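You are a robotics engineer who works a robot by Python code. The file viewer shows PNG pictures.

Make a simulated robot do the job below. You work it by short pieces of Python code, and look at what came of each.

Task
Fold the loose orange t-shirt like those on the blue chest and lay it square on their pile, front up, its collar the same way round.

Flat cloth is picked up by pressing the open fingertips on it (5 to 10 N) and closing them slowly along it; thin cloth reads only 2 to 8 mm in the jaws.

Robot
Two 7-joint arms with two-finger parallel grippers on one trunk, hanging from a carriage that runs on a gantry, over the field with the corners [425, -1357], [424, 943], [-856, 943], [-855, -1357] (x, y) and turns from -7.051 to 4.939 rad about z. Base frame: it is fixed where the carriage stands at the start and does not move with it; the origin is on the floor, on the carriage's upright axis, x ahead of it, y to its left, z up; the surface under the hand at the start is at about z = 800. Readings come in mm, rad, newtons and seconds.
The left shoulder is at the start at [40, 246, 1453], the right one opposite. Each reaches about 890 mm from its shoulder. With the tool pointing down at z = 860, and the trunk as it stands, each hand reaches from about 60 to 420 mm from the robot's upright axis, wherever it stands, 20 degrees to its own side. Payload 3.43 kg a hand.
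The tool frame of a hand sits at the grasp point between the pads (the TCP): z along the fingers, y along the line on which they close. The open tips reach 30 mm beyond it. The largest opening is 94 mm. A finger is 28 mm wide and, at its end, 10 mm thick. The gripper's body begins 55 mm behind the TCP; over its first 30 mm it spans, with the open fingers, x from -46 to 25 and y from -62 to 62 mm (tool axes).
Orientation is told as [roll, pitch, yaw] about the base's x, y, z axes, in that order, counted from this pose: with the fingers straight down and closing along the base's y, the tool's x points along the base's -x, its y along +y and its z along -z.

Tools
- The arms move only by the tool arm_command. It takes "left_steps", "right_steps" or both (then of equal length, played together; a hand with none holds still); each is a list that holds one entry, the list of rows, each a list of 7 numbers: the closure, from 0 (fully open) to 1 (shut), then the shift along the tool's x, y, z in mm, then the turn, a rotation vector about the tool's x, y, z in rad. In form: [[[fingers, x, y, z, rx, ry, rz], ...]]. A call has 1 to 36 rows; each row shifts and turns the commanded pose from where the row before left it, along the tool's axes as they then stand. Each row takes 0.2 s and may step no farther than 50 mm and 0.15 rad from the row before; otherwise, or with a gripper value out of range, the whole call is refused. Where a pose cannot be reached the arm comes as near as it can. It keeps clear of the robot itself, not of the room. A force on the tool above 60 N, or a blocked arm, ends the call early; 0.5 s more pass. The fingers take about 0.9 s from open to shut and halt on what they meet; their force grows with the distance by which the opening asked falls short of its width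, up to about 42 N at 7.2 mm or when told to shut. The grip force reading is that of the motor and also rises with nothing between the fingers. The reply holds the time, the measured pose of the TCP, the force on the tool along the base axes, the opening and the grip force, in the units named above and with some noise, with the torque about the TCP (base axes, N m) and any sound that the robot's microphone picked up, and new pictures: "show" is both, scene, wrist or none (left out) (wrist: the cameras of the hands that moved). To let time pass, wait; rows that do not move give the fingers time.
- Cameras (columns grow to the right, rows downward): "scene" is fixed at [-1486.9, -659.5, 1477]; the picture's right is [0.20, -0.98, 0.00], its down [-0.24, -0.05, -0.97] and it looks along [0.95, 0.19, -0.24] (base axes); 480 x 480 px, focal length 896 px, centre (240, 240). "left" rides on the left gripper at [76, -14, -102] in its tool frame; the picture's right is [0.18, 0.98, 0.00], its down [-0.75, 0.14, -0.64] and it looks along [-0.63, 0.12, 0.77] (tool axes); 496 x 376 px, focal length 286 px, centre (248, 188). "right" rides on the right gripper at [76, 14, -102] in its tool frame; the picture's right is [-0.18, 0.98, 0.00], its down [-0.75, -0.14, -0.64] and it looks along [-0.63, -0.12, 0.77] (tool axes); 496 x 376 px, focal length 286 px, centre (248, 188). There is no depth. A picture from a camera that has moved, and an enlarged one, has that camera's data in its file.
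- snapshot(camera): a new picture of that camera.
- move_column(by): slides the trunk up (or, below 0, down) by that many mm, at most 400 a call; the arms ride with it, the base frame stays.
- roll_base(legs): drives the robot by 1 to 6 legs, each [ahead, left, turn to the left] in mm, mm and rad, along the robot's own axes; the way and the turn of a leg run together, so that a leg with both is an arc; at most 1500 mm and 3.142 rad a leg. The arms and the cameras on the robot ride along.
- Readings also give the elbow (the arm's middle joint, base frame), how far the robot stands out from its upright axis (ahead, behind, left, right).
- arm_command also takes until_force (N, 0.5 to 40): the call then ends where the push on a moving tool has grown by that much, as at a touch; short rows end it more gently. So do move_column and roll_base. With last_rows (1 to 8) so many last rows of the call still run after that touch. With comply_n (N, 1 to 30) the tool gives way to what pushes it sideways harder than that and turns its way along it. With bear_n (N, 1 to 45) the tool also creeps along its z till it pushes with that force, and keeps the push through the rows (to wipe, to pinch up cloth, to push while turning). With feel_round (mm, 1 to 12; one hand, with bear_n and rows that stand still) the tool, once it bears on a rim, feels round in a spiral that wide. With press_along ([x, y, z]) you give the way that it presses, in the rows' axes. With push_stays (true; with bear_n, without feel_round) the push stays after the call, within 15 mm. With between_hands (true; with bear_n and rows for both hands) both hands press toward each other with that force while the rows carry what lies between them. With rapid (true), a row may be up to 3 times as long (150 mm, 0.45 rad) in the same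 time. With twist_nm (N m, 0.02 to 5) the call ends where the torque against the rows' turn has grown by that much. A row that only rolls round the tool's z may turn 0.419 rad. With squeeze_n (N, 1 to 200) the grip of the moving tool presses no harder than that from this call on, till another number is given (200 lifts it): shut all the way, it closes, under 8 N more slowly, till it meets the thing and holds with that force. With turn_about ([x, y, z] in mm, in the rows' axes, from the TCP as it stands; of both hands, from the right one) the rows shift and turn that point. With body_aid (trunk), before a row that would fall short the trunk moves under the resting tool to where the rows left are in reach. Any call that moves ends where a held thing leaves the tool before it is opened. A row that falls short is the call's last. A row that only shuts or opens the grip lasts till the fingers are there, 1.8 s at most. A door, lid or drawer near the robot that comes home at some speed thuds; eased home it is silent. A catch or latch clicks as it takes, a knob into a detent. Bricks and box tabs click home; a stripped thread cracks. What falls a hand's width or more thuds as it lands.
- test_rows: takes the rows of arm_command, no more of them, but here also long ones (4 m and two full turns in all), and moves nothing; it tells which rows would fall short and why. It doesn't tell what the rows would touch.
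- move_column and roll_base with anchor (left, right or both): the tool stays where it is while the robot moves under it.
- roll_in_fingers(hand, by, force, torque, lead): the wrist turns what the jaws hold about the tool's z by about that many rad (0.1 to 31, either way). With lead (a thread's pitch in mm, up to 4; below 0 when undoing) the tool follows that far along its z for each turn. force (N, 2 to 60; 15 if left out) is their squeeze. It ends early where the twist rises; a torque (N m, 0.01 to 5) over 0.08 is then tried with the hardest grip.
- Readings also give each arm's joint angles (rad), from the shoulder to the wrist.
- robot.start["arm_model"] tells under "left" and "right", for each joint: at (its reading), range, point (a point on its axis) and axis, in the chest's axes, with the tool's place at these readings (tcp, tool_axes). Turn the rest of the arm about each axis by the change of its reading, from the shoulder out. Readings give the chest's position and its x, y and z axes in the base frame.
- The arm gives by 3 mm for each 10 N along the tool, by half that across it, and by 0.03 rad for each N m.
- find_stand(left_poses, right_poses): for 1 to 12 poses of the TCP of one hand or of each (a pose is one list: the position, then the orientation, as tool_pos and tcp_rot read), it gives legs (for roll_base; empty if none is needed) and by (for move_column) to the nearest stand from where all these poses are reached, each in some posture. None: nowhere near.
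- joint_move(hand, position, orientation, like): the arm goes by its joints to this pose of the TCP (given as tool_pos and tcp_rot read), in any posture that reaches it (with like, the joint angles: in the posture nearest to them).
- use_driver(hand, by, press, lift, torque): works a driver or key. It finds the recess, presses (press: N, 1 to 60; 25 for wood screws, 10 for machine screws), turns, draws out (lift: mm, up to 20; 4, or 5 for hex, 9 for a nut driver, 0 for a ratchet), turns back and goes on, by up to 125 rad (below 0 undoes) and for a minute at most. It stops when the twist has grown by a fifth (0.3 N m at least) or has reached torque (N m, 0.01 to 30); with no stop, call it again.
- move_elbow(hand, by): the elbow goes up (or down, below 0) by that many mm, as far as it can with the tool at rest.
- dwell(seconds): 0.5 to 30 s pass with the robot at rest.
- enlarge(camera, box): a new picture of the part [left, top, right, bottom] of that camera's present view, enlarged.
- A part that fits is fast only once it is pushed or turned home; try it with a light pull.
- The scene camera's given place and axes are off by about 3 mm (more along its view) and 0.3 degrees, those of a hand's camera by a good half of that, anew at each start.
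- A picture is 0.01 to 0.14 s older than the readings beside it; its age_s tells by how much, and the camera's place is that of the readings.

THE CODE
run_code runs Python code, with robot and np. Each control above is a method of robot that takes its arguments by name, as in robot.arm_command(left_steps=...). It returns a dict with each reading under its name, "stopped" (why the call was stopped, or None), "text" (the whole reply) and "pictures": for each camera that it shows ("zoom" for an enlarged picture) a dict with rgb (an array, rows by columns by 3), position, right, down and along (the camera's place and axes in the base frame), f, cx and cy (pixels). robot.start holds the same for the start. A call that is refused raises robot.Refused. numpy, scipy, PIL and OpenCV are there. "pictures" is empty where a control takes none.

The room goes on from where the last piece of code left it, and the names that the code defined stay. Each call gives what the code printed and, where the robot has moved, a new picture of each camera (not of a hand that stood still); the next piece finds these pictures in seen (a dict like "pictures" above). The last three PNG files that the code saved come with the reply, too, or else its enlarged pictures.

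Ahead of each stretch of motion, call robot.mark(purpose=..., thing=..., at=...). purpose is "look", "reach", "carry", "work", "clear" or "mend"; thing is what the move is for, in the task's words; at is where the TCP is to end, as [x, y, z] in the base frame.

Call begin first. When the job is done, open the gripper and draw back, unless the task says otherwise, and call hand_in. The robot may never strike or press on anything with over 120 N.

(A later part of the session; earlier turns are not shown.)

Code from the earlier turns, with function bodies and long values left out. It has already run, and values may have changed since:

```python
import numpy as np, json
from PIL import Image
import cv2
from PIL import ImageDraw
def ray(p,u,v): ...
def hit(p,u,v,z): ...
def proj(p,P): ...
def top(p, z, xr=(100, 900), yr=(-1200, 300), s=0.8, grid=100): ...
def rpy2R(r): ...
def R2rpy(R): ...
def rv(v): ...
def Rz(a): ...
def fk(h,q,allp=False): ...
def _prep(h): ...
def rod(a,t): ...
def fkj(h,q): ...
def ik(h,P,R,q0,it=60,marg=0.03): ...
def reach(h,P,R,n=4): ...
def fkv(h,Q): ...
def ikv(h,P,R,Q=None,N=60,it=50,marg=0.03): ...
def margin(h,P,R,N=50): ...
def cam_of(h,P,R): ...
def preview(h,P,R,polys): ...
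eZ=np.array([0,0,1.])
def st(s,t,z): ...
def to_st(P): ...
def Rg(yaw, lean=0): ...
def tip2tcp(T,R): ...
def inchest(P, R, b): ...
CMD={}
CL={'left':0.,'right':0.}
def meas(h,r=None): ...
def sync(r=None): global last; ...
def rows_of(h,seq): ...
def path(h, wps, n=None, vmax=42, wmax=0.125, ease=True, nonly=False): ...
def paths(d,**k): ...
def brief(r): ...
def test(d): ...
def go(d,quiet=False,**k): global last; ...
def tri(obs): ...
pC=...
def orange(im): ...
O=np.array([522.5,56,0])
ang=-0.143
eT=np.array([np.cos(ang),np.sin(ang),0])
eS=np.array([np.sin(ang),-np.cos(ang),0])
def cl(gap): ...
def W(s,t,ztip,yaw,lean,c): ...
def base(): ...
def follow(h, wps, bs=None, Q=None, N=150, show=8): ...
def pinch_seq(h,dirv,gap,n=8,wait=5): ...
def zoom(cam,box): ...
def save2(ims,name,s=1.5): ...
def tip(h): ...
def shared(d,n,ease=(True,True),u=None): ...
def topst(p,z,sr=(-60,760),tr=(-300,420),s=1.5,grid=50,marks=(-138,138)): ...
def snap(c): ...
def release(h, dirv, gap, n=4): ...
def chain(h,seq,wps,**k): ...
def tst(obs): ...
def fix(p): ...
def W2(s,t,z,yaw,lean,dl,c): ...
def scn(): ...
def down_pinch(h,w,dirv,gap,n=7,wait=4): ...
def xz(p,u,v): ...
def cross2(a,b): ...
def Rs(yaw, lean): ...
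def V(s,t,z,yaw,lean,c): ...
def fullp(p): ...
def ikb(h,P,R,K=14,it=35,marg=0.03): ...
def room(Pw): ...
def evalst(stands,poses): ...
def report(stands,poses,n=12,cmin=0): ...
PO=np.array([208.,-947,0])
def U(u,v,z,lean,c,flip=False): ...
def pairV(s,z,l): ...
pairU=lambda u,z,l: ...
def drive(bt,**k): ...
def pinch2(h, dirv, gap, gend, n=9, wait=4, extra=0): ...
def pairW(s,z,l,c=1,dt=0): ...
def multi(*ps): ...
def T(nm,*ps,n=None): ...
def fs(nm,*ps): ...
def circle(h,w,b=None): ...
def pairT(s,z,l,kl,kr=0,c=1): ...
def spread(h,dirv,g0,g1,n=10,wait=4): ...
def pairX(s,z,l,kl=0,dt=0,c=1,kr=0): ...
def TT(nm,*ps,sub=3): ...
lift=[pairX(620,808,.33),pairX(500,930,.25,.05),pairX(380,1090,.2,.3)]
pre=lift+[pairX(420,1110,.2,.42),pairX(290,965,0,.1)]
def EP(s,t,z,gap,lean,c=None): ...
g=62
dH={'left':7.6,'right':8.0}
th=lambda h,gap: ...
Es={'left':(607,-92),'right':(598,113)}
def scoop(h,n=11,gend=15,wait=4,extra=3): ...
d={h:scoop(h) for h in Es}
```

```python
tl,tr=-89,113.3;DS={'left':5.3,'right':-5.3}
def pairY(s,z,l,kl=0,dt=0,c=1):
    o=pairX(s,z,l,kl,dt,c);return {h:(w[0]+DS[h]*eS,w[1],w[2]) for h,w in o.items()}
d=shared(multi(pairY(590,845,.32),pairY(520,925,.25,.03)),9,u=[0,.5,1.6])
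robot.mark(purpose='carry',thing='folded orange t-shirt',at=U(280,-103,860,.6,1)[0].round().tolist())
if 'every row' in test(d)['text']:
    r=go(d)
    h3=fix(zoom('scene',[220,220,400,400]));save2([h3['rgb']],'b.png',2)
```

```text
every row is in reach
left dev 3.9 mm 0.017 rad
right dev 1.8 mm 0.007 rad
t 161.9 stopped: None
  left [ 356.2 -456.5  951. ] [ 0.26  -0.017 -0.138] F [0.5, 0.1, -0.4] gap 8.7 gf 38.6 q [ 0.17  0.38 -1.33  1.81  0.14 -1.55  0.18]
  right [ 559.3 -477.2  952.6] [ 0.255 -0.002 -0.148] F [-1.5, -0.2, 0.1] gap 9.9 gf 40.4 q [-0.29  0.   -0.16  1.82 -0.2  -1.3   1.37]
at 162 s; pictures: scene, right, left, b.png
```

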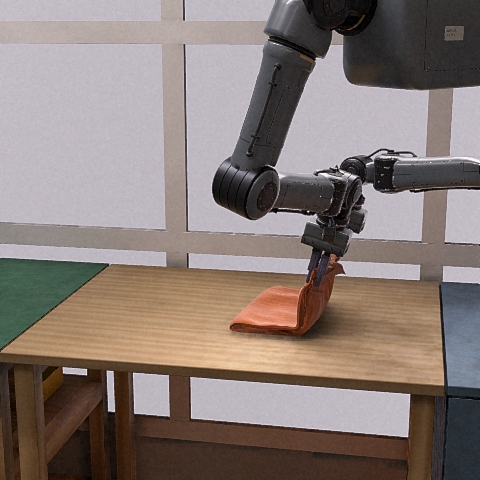

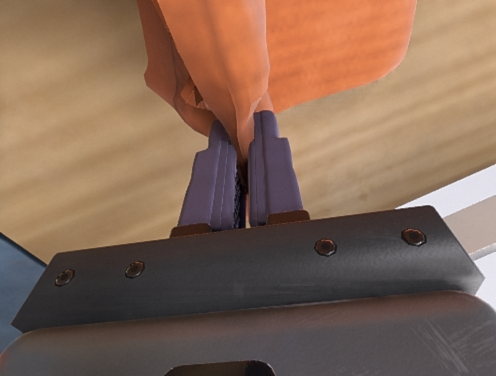

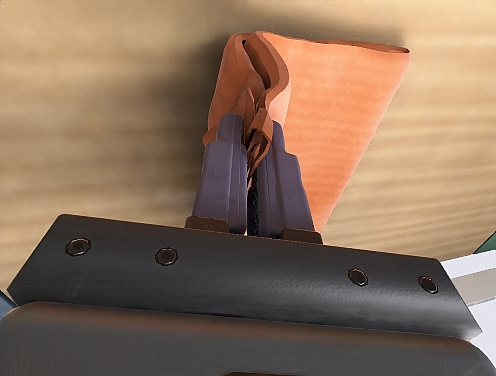

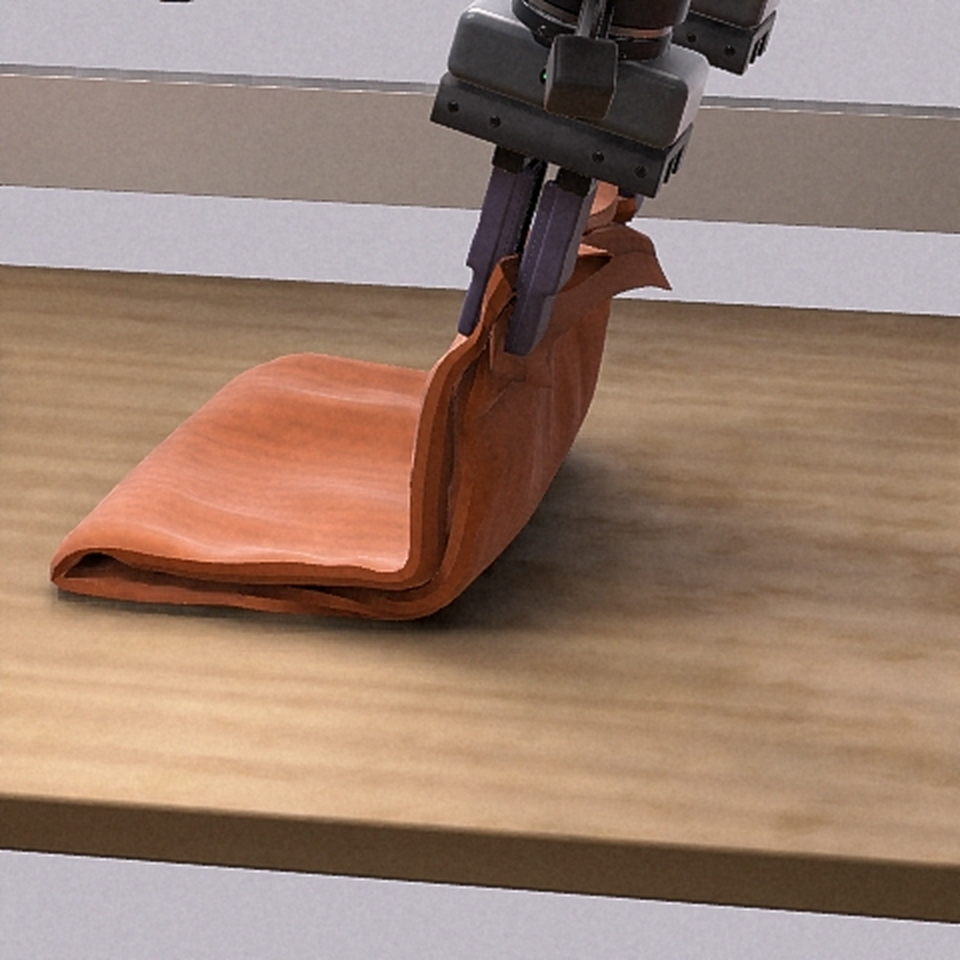

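```python
sync()
for k in (.1,.16,.22,.3):
    d=shared(multi(pairY(430,1020,.25,k*.6),pairY(365,1105,.2,k)),11)
    print(k,end=' ')
    if 'every row' in test(d)['text']:
        r=go(d);KH=k;break
h3=fix(zoom('scene',[160,160,400,400]));save2([h3['rgb']],'b.png',2)
```

```text
0.1 left hand would fall short: row 8, 9, 10, 11 (row 8: the arm would meet the robot's body; short by 24.0 mm and 0.017 rad; another posture of the arm reaches the last pose; with body_aid the robot looks for a place from which the rows are in reach)
0.16 every row is in reach
left dev 1.8 mm 0.002 rad
right dev 1.5 mm 0.002 rad
t 165.3 stopped: None
  left [ 376.5 -302.  1132.6] [ 0.201 -0.161 -0.145] F [-0.7, -0.7, -2.8] gap 8.7 gf 38.8 q [ 0.    0.25 -0.61  2.18  0.29 -1.83 -0.63]
  right [ 582.1 -321.1 1133.3] [ 0.201  0.    -0.141] F [-1.0, -0.9, -1.0] gap 9.9 gf 40.5 q [ 0.23 -0.15 -0.29  1.75 -0.12 -1.82  1.43]
at 165 s; pictures: scene, right, left, b.png
```

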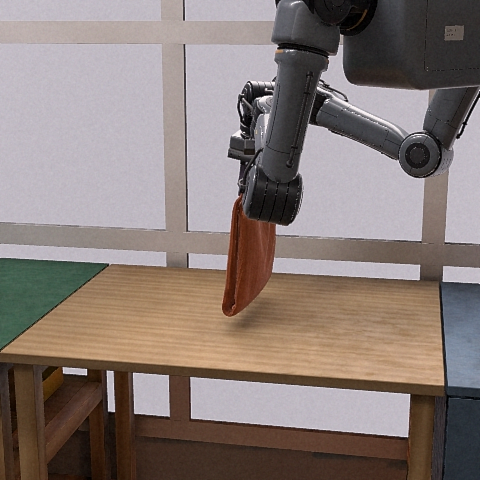

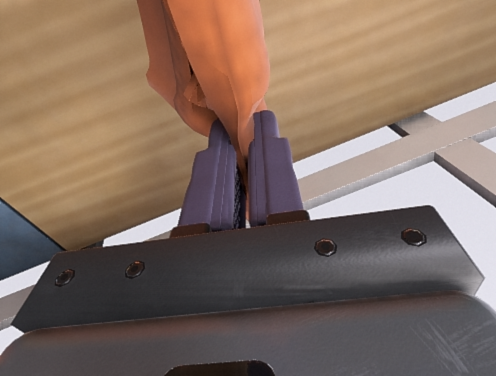

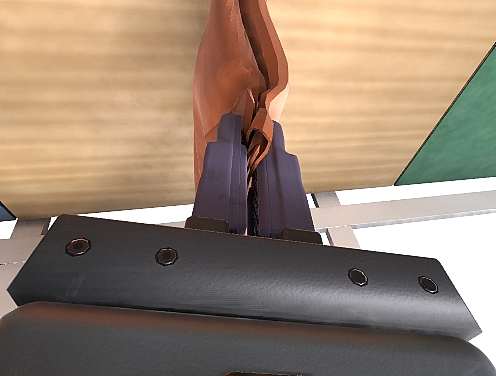

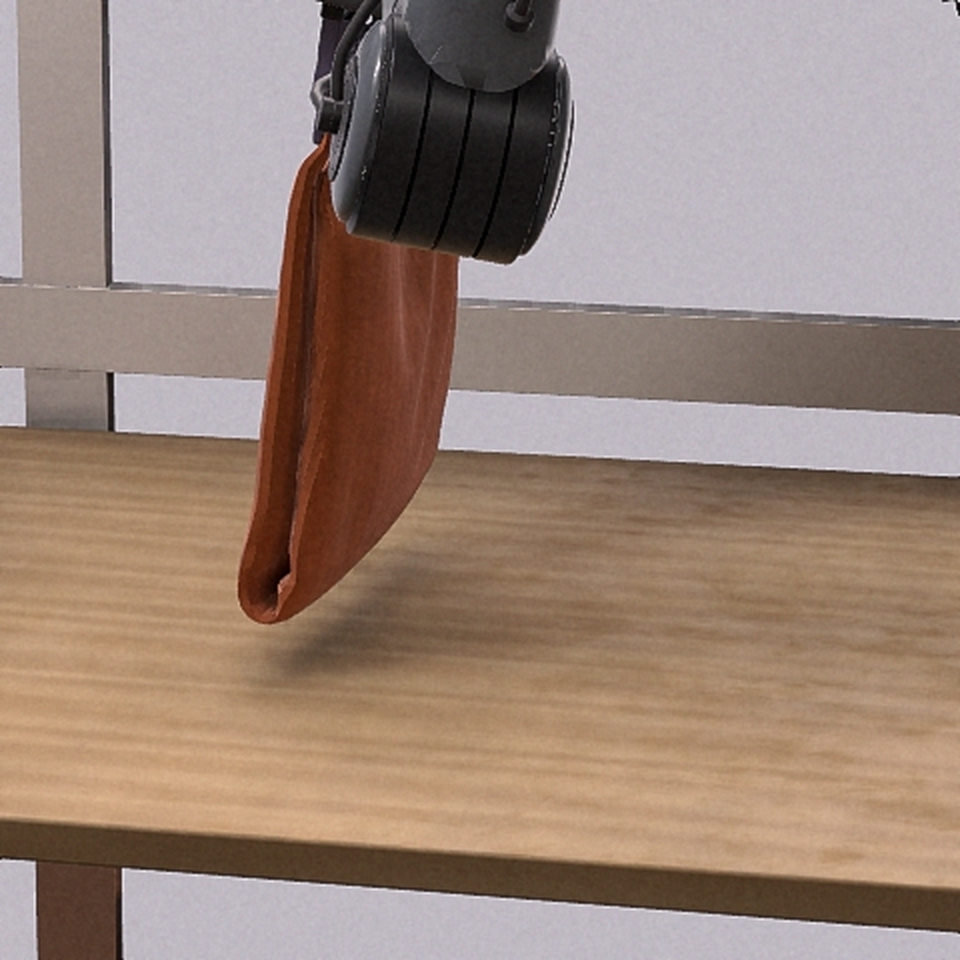

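```python
o,dr=ray(h3,268/2,622/2);lam=((O+(-118)*eT-o)@eT)/(dr@eT);print('bottom',to_st(o+dr*lam))
PA=-0.095;pU=np.array([np.cos(PA),np.sin(PA),0]);pV=np.array([-np.sin(PA),np.cos(PA),0])
def to_uv(P): d=np.asarray(P,float)-PO;return np.array([d@pU,d@pV,P[2]])
r=robot.move_column(by=34);sync(r)
b=np.array(base());dh=PA-(ang+np.pi/2)
ref=st(365,15,0);rel=Rz(dh)@(ref-np.r_[b[:2],0]);bt=np.r_[(PO-8*pU-rel)[:2],b[2]+dh,b[3]];print(bt)
r=drive(bt)
print(to_uv(tip('left')),to_uv(tip('right')))
```

```text
bottom [ 334.1461691  -118.          836.27210581]
[-169.28860114 -691.73918929   -0.65180833 1546.8       ]
t 173.2 stopped: None
  left [ 202.2 -841.8 1166.6] [ 0.192 -0.164 -1.691] F [-1.7, 0.0, -2.1] gap 8.4 gf 36.6 q [ 0.    0.24 -0.6   2.18  0.31 -1.83 -0.65]
  right [  187.1 -1047.5  1167.5] [ 0.195 -0.005 -1.693] F [-1.2, 0.7, -2.1] gap 9.1 gf 38.2 q [ 0.24 -0.11 -0.36  1.74  0.06 -1.82  1.33]
[-163.1  -685.7    -0.68 1546.4 ] elbows [83.0, -486.0, 1213.0] [-171.0, -933.0, 1228.0]
[ -10.15112946   99.22475731 1137.54640317] [  -5.46577166 -102.33456698 1138.06893781]
at 173 s; pictures: scene, right, left
```

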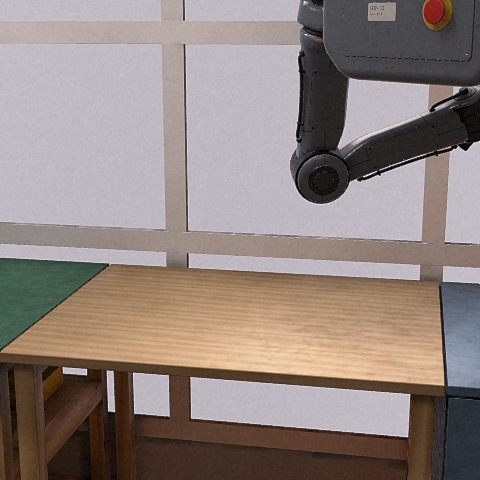

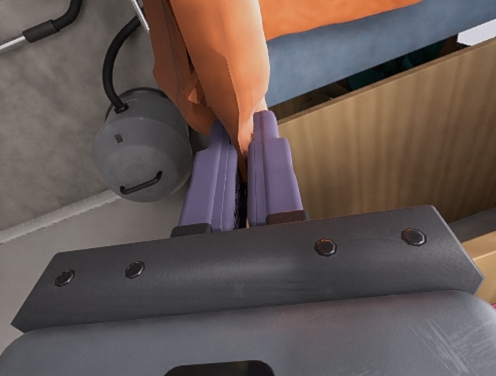

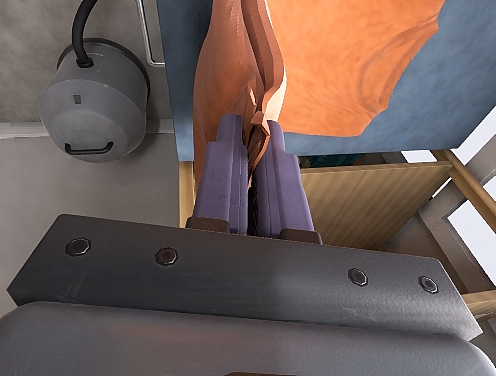

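```python
def topuv(p,z,ur=(-80,420),vr=(-220,220),s=1.6,grid=50):
    # picture: right=+u, up=+v
    H=int((vr[1]-vr[0])*s);Wd=int((ur[1]-ur[0])*s)
    Vv=vr[1]-(np.arange(H)+.5)/s;Uu=ur[0]+(np.arange(Wd)+.5)/s
    VV,UU=np.meshgrid(Vv,Uu,indexing='ij');P=PO+UU[...,None]*pU+VV[...,None]*pV+z*eZ
    u,v,w=proj(p,P);u=np.where(w>0,u,-99)
    I=Image.fromarray(cv2.remap(np.ascontiguousarray(p['rgb']),(u-.5).astype('f4'),(v-.5).astype('f4'),cv2.INTER_CUBIC));d=ImageDraw.Draw(I,'RGBA')
    for t in range(int(np.ceil(vr[0]/grid))*grid,int(vr[1])+1,grid):
        d.line([(0,(vr[1]-t)*s),(Wd,(vr[1]-t)*s)],fill=(255,255,255,40));d.text((2,(vr[1]-t)*s),str(t),fill=(0,255,255))
    for x in range(int(np.ceil(ur[0]/grid))*grid,int(ur[1])+1,grid):
        d.line([((x-ur[0])*s,0),((x-ur[0])*s,H)],fill=(255,255,255,40));d.text(((x-ur[0])*s+2,2),str(x),fill=(0,255,255))
    d.line([((a-ur[0])*s,(vr[1]-b)*s) for a,b in ((0,-137),(328,-139),(328,139),(0,137),(0,-137))],fill=(0,255,0,200))
    return np.array(I)
save2([topuv(pC,829,s=1.4),topuv(snap('left'),829,s=1.4)],'a.png',1)
VV={'left':102,'right':-100}
def pairP(u,z,l,kl=0,c=1,du=0,dz=0):
    o={}
    for h,sg in (('left',1),('right',-1)):
        R=rv(-pU*(kl if h=='left' else 0))@rv(pV*l)@rpy2R([0,0,PA-np.pi/2])
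        o[h]=(tip2tcp(PO+(u+sg*du)*pU+VV[h]*pV+(z+sg*dz)*eZ,R),R,c)
    return o
print(pairP(0,0,-.2,.16)['left'][1][:,2],CMD['left'][1][:,2])
d=shared(multi(pairP(15,1102,-.15,.15,dz=3),pairP(55,1078,-.15,.12,dz=3,du=1),pairP(108,1022,-.12,.06,dz=3,du=2)),12,u=[0,.8,1.6,3])
test(d)
```

```text
[ 0.18296228 -0.1742836  -0.96754847] [ 0.17022742 -0.18199168 -0.96845323]
every row is in reach
at 177 s; pictures: scene, a.png
```

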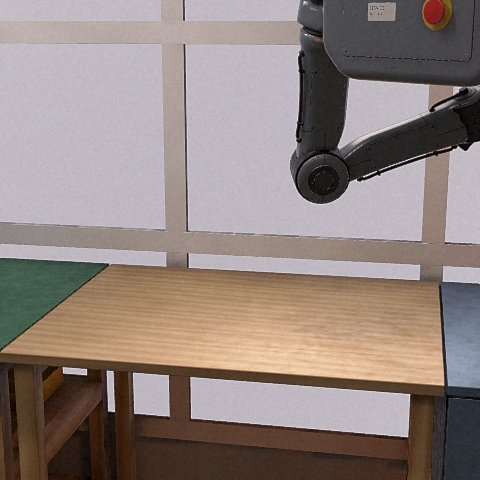

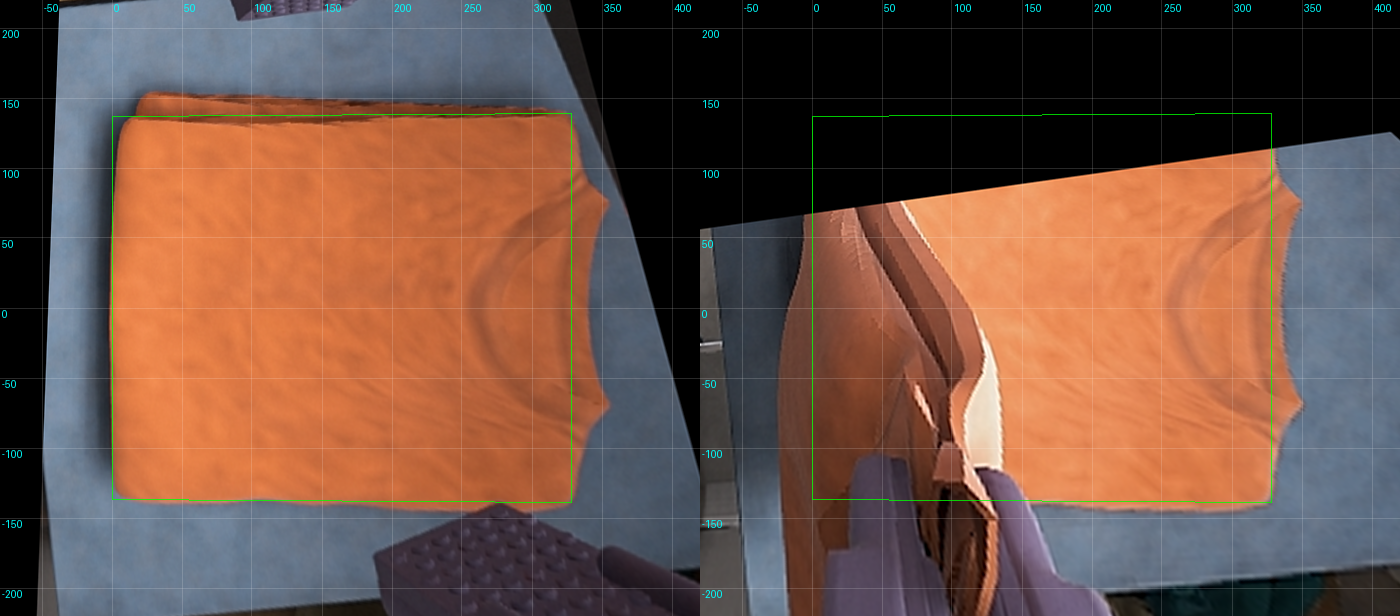

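```python
r=go(d);print(r['left_elbow'],r['right_elbow'])
save2([topuv(snap('left'),835,s=1.4),topuv(snap('right'),835,s=1.4)],'a.png',1)
```

```text
left dev 0.6 mm 0.006 rad
right dev 0.8 mm 0.007 rad
t 183.3 stopped: None
  left [ 323.5 -853.5 1054.3] [ 0.124 -0.065 -1.665] F [-0.9, -0.4, -2.3] gap 8.4 gf 37.0 q [ 0.11  0.03 -0.27  1.64  0.26 -1.61 -0.97]
  right [  300.2 -1055.7  1049.3] [ 0.124 -0.004 -1.662] F [-1.1, 0.2, -0.8] gap 9.1 gf 38.7 q [ 0.58 -0.26 -0.32  0.88  0.07 -1.39  1.32]
[76.0, -559.0, 1213.0] [-68.0, -954.0, 1292.0]
at 184 s; pictures: scene, right, left, a.png
```

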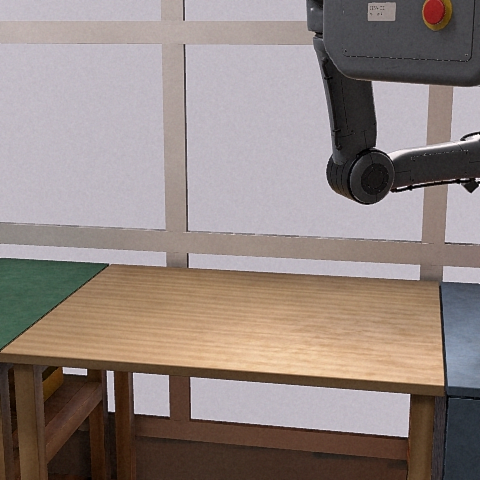

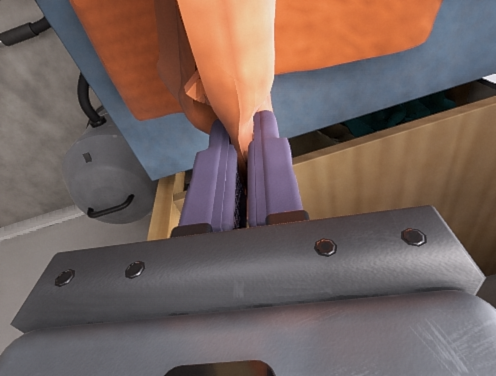

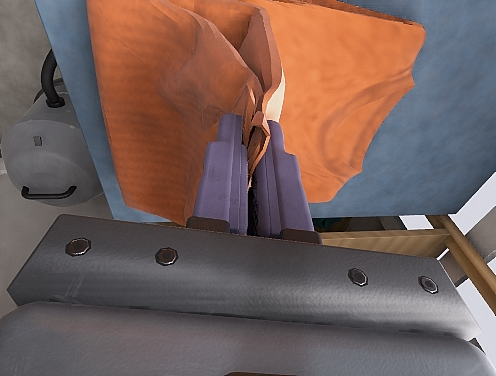

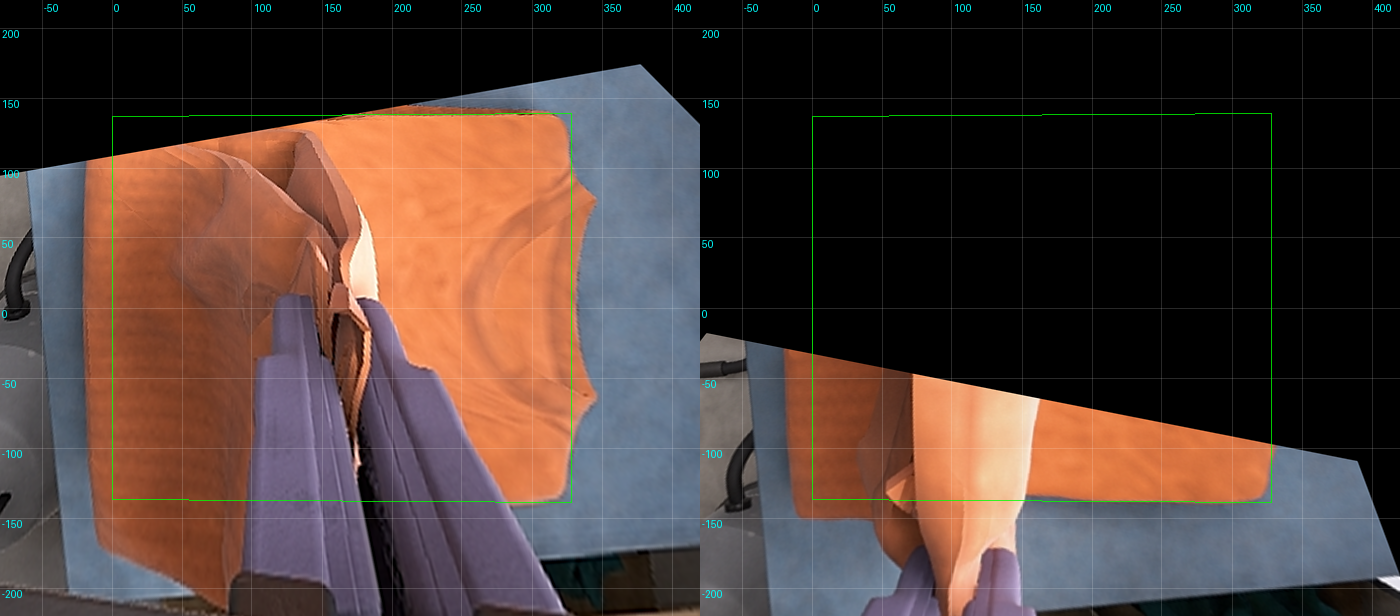

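```python
bT=np.array([213.2,-664.2,0.871]);b=np.array(base())
def shifted(p,dv): return {h:(w[0]-dv,w[1],w[2]) for h,w in p.items()}
now={h:(CMD[h][0],CMD[h][1],1) for h in CMD}
for se,dt in ((560,40),(530,40),(560,10),(590,20)):
    rel=Rz(-bT[2])@(st(se,15+dt,0)-np.r_[bT[:2],0]);be=PO+255*pU-Rz(b[2])@rel
    dv=np.r_[be[:2]-b[:2],0];print(se,dt,be.round())
    for C in (0,-35):
        dv2=dv+C*eZ
        TT('  C%d'%C,shifted(now,dv),shifted(now,dv2),shifted(pairP(185,935,.3),dv2),shifted(pairP(255,862,.75),dv2),shifted(pairP(300,910,.3),dv2),shifted(pairP(235,850,0),dv2),shifted(pairP(290,843,0),dv2),sub=4)
```

```text
560 40 [ 298. -690.    0.]
  C0 : right : row 4 (row 4: the arm would meet the robot's body; short by 38.0 mm and 0.0 rad; another posture of the arm reaches the last pose)
  C-35 : left : row 13, 14, 15, 16, 17, 18, 19, 20 (row 13: the arm would meet the robot's body; short by 16.0 mm and 0.052 rad; another posture of the arm reaches the last pose) || right : row 4 (row 4: the arm would meet the robot's body; short by 38.0 mm and 0.0 rad; another posture of the arm reaches the last pose)
530 40 [ 269. -687.    0.]
  C0 : right : row 4, 16 (row 4: the arm would meet the robot's body; short by 24.0 mm and 0.0 rad; another posture of the arm reaches the last pose)
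  C-35 : left : row 13, 14, 15, 16, 17, 18, 19, 20 (row 13: the arm would meet the robot's body; short by 18.0 mm and 0.07 rad; another posture of the arm reaches the last pose) || right : row 4 (row 4: the arm would meet the robot's body; short by 24.0 mm and 0.0 rad; another posture of the arm reaches the last pose)
560 10 [ 295. -720.    0.]
  C0 : left : row 14, 15, 16, 17 (row 14: the arm would meet the robot's body; short by 12.0 mm and 0.052 rad; another posture of the arm reaches the last pose) || right : row 4 (row 4: the arm would meet the robot's body; short by 35.0 mm and 0.0 rad; another posture of the arm reaches the last pose)
  C-35 : left : row 13, 14, 15, 16, 17, 18, 19 (row 13: the arm would meet the robot's body; short by 5.0 mm and 0.017 rad; another posture of the arm reaches the last pose) || right : row 4 (row 4: the arm would meet the robot's body; short by 35.0 mm and 0.0 rad; another posture of the arm reaches the last pose)
590 20 [ 326. -714.    0.]
  C0 : right : row 4 (row 4: the arm would meet the robot's body; short by 71.0 mm and 0.0 rad; another posture of the arm reaches the last pose)
  C-35 : left : row 13, 14, 15, 16, 17, 18, 19 (row 13: the arm would meet the robot's body; short by 6.0 mm and 0.017 rad; another posture of the arm reaches the last pose) || right : row 4 (row 4: the arm would meet the robot's body; short by 71.0 mm and 0.0 rad; another posture of the arm reaches the last pose)
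at 188 s; pictures: scene
```

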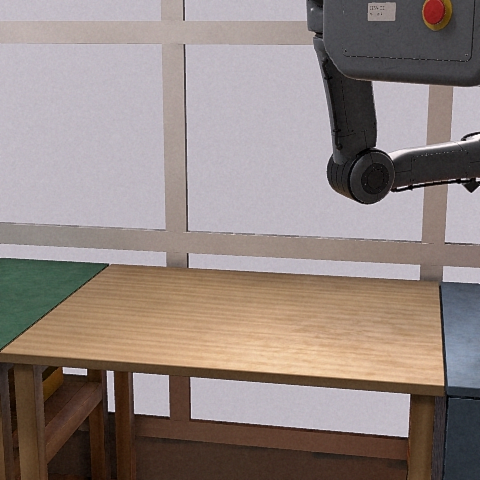

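```python
def trial(se,dt,C=0,l=.75):
    rel=Rz(-bT[2])@(st(se,15+dt,0)-np.r_[bT[:2],0]);be=PO+255*pU-Rz(b[2])@rel
    dv=np.r_[be[:2]-b[:2],0];dv2=dv+C*eZ
    TT('se%d dt%d C%d %s'%(se,dt,C,be[:2].round()),shifted(now,dv/2),shifted(now,dv),shifted(pairP(185,935,.3),dv2),shifted(pairP(255,862,l),dv2),shifted(pairP(300,910,.3),dv2),shifted(pairP(235,850,0),dv2),shifted(pairP(290,843,0),dv2),sub=5)
    return be
for se,dt in ((560,40),(560,70),(530,70),(540,100),(500,70),(500,40)):
    trial(se,dt,l=.65)
```

```text
se560 dt40 C0 [ 298. -690.] : right : row 9 (row 9: the arm would meet the robot's body; short by 10.0 mm and 0.0 rad; another posture of the arm reaches the last pose)
se560 dt70 C0 [ 302. -661.] : right : row 9 (row 9: the arm would meet the robot's body; short by 22.0 mm and 0.0 rad; another posture of the arm reaches the last pose)
se530 dt70 C0 [ 272. -657.] : right : row 10, 20 (row 10: the arm would meet the robot's body; short by 43.0 mm and 0.0 rad; another posture of the arm reaches the last pose)
se540 dt100 C0 [ 286. -628.] : left : row 14, 15, 16, 17, 18, 19, 20 (row 14: the arm would meet the robot's body; short by 6.0 mm and 0.017 rad; another posture of the arm reaches the last pose) || right : row 10, 20 (row 10: the arm would meet the robot's body; short by 44.0 mm and 0.0 rad; another posture of the arm reaches the last pose)
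se500 dt70 C0 [ 242. -653.] : left : row 15, 16, 17, 18, 19, 20 (row 15: the arm would meet the robot's body; short by 15.0 mm and 0.052 rad; another posture of the arm reaches the last pose) || right : row 20 (row 20: the arm is stretched; short by 14.0 mm and 0.052 rad; another posture of the arm reaches the last pose)
se500 dt40 C0 [ 239. -683.] : left : row 16, 17, 18, 19, 20 (row 16: the arm would meet the robot's body; short by 22.0 mm and 0.07 rad; another posture of the arm reaches the last pose) || right : row 20 (row 20: the arm is stretched; short by 10.0 mm and 0.035 rad; another posture of the arm reaches the last pose)
at 192 s; pictures: scene
```

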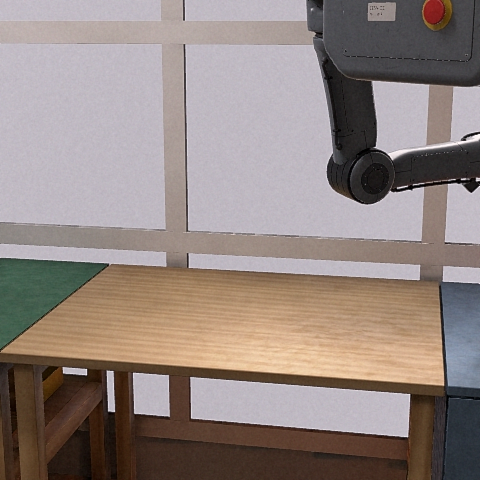

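```python
r=drive(np.array([207,-688,b[2],b[3]]),anchor='both')
print(r['text'][-700:])
print(to_uv(tip('left')),to_uv(tip('right')))
b=np.array(base());now={h:(CMD[h][0],CMD[h][1],1) for h in CMD}
for l in (.35,.5,.65): TT('direct %.2f'%l,pairP(185,935,l*.4),pairP(255,862,l),sub=6)
for D in (60,100,130):
    dv=np.array([D,-10,0]);TT('then %d'%D,pairP(195,925,.2),shifted(pairP(195,925,.2),dv),shifted(pairP(255,862,.7),dv),shifted(pairP(300,910,.3),dv),shifted(pairP(235,850,0),dv),shifted(pairP(290,843,0),dv),sub=6)
```

```text
t 203.1 stopped: None
  left [ 323.9 -853.6 1054.5] [ 0.122 -0.058 -1.667] F [0.1, -0.5, -2.4] gap 8.4 gf 37.1 q [ 0.19  0.22 -1.47  1.92  0.45 -1.74  0.04]
  right [  300.8 -1055.3  1048.3] [ 0.122 -0.004 -1.662] F [0.3, 0.9, -0.5] gap 9.1 gf 37.6 q [-0.44 -0.11  0.06  2.13 -0.09 -1.58  0.97]
[ 207.5  -687.4    -0.68 1545.6 ] elbows [472.0, -529.0, 1215.0] [16.0, -802.0, 1228.0]
r_gap: 8.4
left_grasp_force: 37.1
left_joint angles: [0.188, 0.22, -1.473, 1.92, 0.452, -1.742, 0.042]
left_elbow: [472.0, -529.0, 1215.0]
right_tool_pos: [300.8, -1055.3, 1048.3]
right_tcp_rot: [0.122, -0.004, -1.662]
right_wrist_force: [0.3, 0.9, -0.5]
right_torque: [-0.28, -0.08, -0.14]
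right_finger_gap: 9.1
right_grasp_force: 37.6
right_joint angles: [-0.445, -0.113, 0.058, 2.133, -0.093, -1.583, 0.969]
right_elbow: [16.0, -802.0, 1228.0]
trunk travel left (down, up): [-779.0, 2.0]
robot x, y, heading: [206.1, -690.6, -0.679]
stands out: [350.0, 140.0, 350.0, 310.0]
chest position: [207.5, -687.4, 1545.6]
chest axes: [[0.7778, -0.6285, 0.0], [0.6285, 0.7778, 0.0001], [0.0, -0.0001, 1.0]]
[ 110.16658213  102.24230313 1024.77305412] [ 106.30593959  -99.11416525 1018.52322144]
direct 0.35 : every row is in reach
direct 0.50 : every row is in reach
direct 0.65 : left : row 7, 8, 9, 10, 11, 12 (row 7: the arm would meet the robot's body; short by 11.0 mm and 0.035 rad; another posture of the arm reaches the last pose) || right : row 12 (row 12: the arm is stretched; short by 19.0 mm and 0.07 rad; the last pose is in reach with the trunk moved by -150.0 mm)
then 60 : every row is in reach
then 100 : every row is in reach
then 130 : every row is in reach
at 204 s; pictures: scene
```

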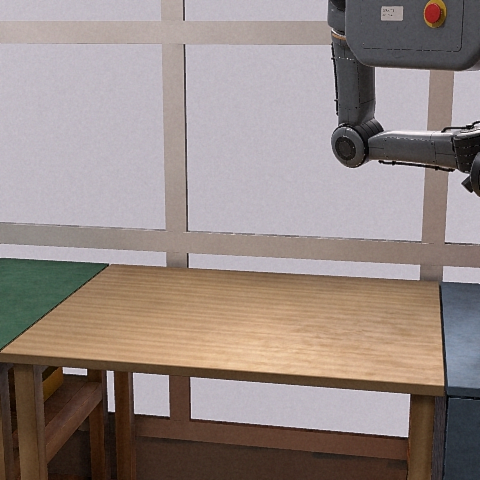

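```python
TT('all',pairP(185,935,.2),pairP(258,862,.52),pairP(285,890,.35),pairP(270,915,0),pairP(215,850,0),pairP(260,843,0),pairP(310,843,0),sub=5)
d=shared(multi(pairP(178,940,.18,du=3,dz=2),pairP(244,868,.52,du=4.5)),12)
if 'every row' in test(d)['text']:
    r=go(d);print(r['left_elbow'],r['right_elbow'])
    save2([topuv(snap('left'),848,s=1.4),topuv(snap('right'),848,s=1.4)],'a.png',1)
```

```text
all : right : row 10 (row 10: the arm is stretched; short by 6.0 mm and 0.017 rad; another posture of the arm reaches the last pose)
every row is in reach
left dev 0.2 mm 0.004 rad
right dev 0.9 mm 0.004 rad
t 208.3 stopped: None
  left [ 480.  -870.5  894.2] [-0.522  0.    -1.669] F [-2.8, 2.3, 0.2] gap 8.0 gf 36.2 q [ 0.24 -0.16 -0.02  0.83 -1.09 -1.38  0.16]
  right [  452.3 -1070.5   894.8] [-0.52   0.002 -1.669] F [-0.7, -0.2, 0.1] gap 8.7 gf 37.2 q [ 0.52 -0.13 -0.4   0.5   0.02 -1.54  1.35]
[444.0, -631.0, 1228.0] [269.0, -982.0, 1271.0]
at 208 s; pictures: scene, right, left, a.png
```

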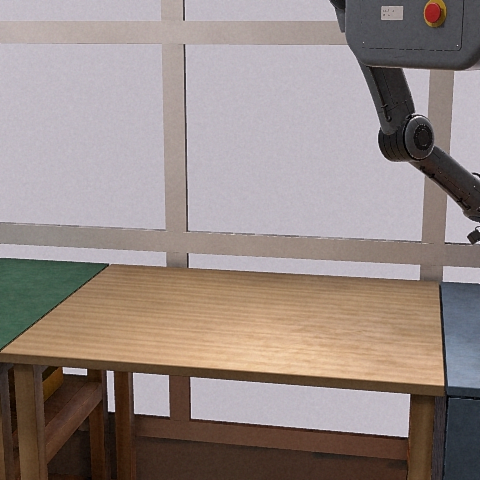

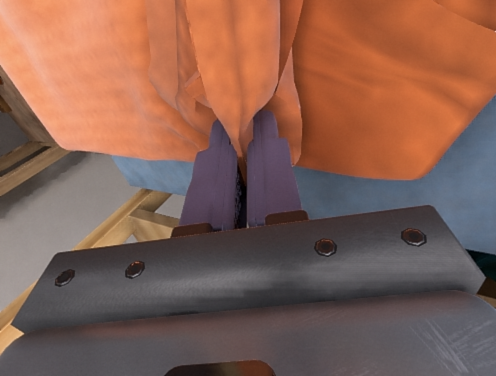

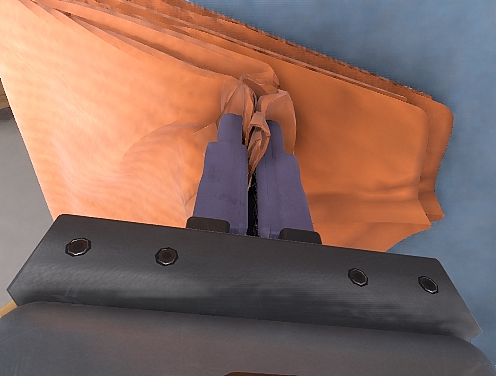

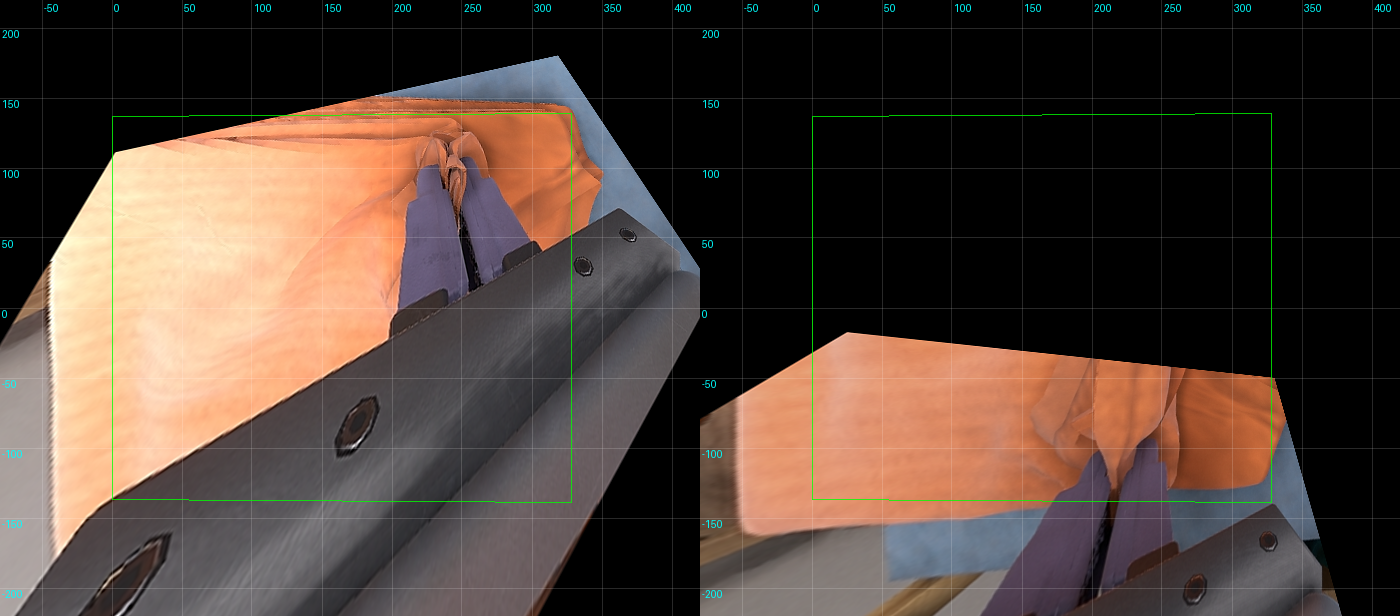

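```python
b=np.array(base());r=drive(b+np.r_[(16*pU+3*pV)[:2],0,0])
print(to_uv(tip('left')),to_uv(tip('right')))
save2([topuv(snap('left'),858,s=1.4),topuv(snap('right'),858,s=1.4)],'a.png',1)
save2([zoom('left',[0,0,330,150])['rgb'],zoom('right',[0,0,330,220])['rgb']],'b.png')
```

```text
t 209.5 stopped: None
  left [ 496.  -869.8  894.3] [-0.52   0.002 -1.669] F [-1.9, 2.7, -0.7] gap 8.0 gf 36.4 q [ 0.24 -0.16 -0.03  0.83 -1.09 -1.38  0.16]
  right [  468.1 -1069.6   894.6] [-0.518  0.004 -1.669] F [0.3, 1.6, 1.7] gap 8.7 gf 36.4 q [ 0.52 -0.13 -0.4   0.5   0.02 -1.54  1.35]
[ 223.5  -686.5    -0.68 1546.3 ] elbows [459.0, -630.0, 1228.0] [284.0, -981.0, 1271.0]
[264.47224287 104.2705855  868.26547668] [255.70277511 -97.2229891  868.5358724 ]
at 210 s; pictures: scene, right, left, a.png, b.png
```

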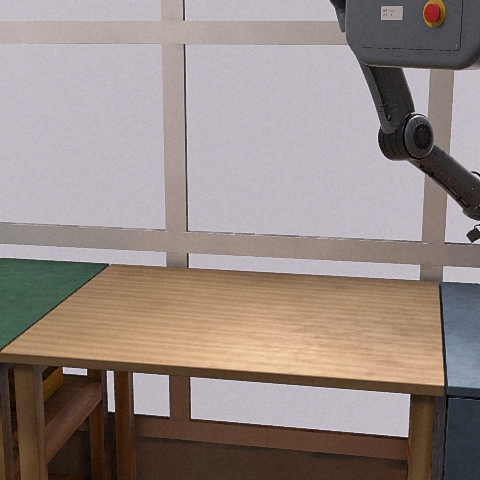

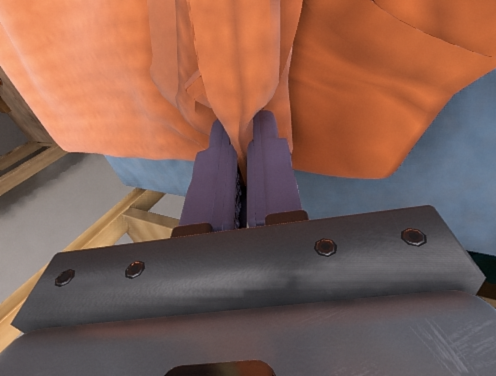

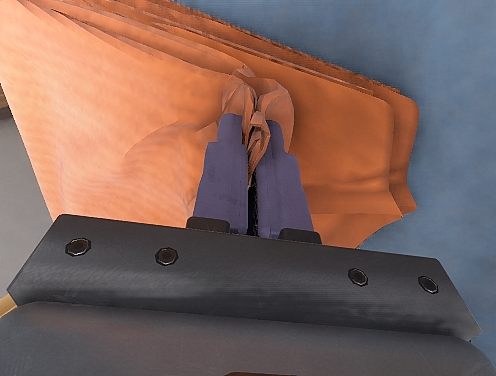

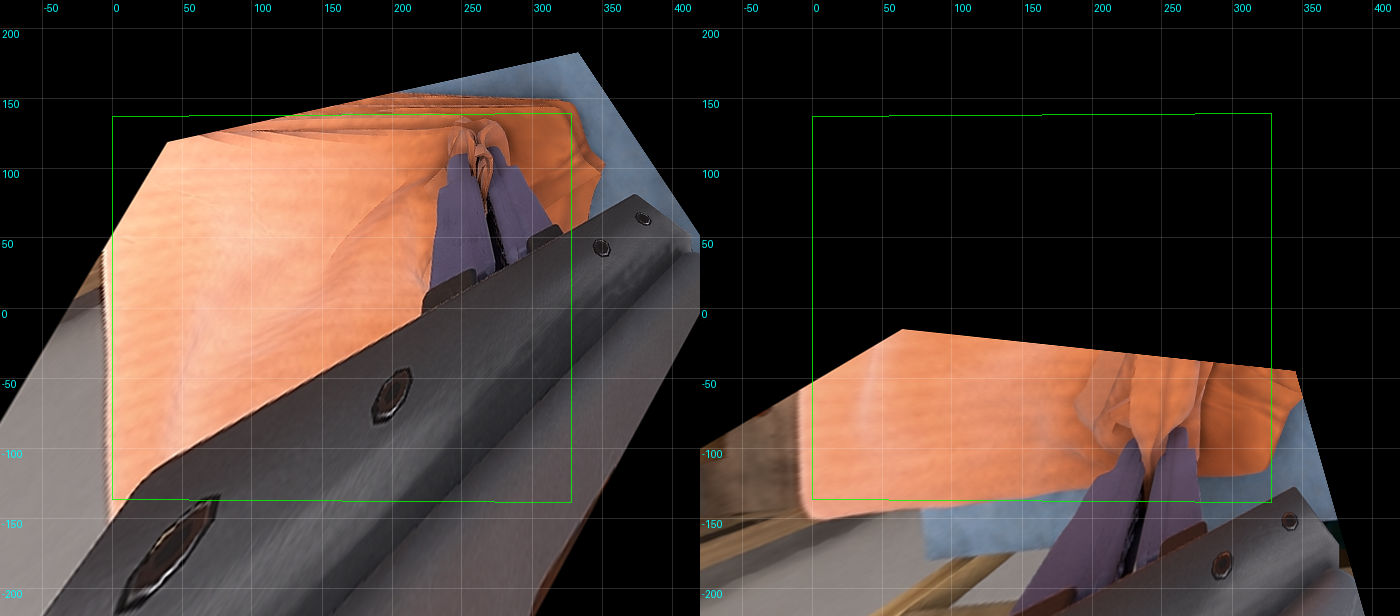

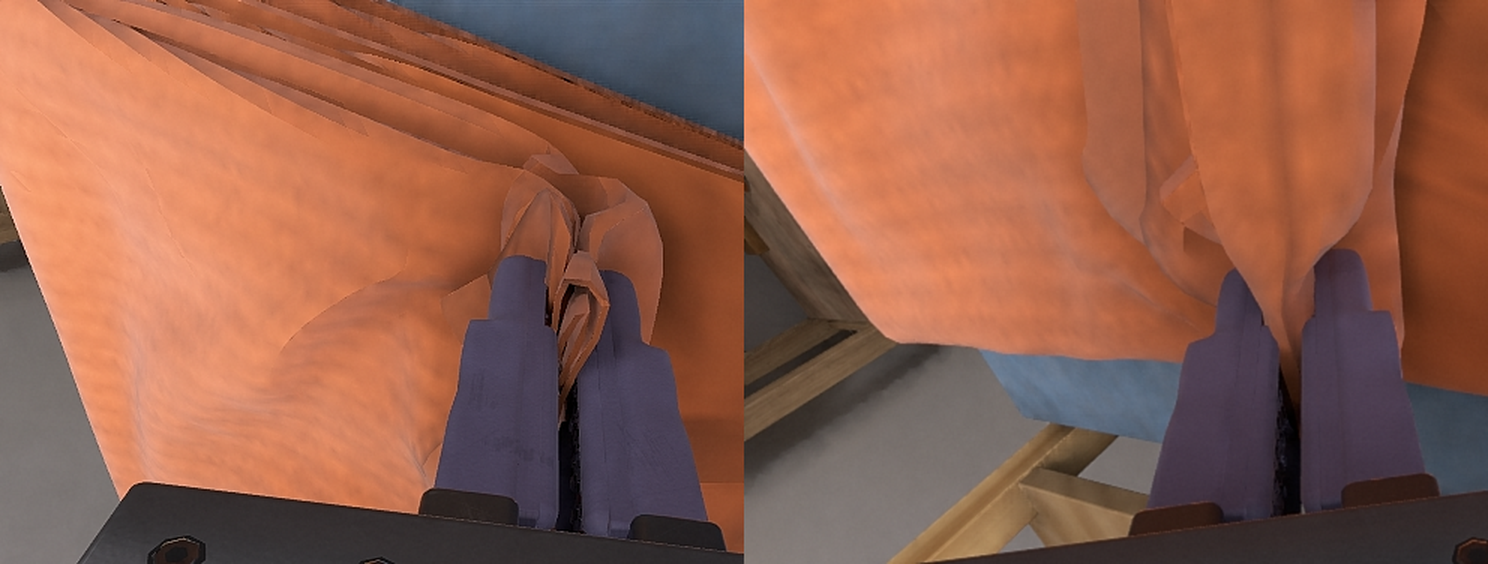

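```python
VV={'left':104.3,'right':-97.2};d={}
for h in ('left','right'):
    seq=path(h,[pairP(261,861,.52,du=4.5)[h]],n=2,ease=False)
    sv=CMD[h];CMD[h]=seq[-1][:2];seq+=release(h,-pU,40);CMD[h]=sv
    d[h]=chain(h,seq,[pairP(275,890,.36,c=cl(42),du=4.5)[h],pairP(262,960,0,c=cl(42))[h]],n=8)
robot.mark(purpose='clear',thing='folded orange t-shirt on the pile',at=d['right'][-1][0].round().tolist())
if 'every row' in test(d)['text']:
    r=go(d);print(r['left_elbow'],r['right_elbow'])
    save2([topuv(snap('left'),850,s=1.4),topuv(snap('right'),850,s=1.4)],'a.png',1)
    save2([zoom('left',[110,0,390,212])['rgb'],zoom('right',[110,0,390,212])['rgb']],'b.png')
```

```text
every row is in reach
left dev 0.9 mm 0.002 rad
right dev 0.5 mm 0.007 rad
t 218.8 stopped: None
  left [ 478.1 -867.7  990.5] [ 0.     0.002 -1.667] F [-0.2, 0.5, -0.4] gap 42.9 gf 0.1 q [-0.04 -0.   -0.49  1.61 -1.   -1.6   0.5 ]
  right [  459.1 -1068.7   989.9] [-0.002 -0.005 -1.662] F [0.7, 1.0, 0.4] gap 42.9 gf 0.1 q [ 0.01  0.   -0.26  1.57  0.   -1.58  1.24]
[411.9, -543.0, 1207.0] [130.0, -919.1, 1208.0]
at 219 s; pictures: scene, right, left, a.png, b.png
```

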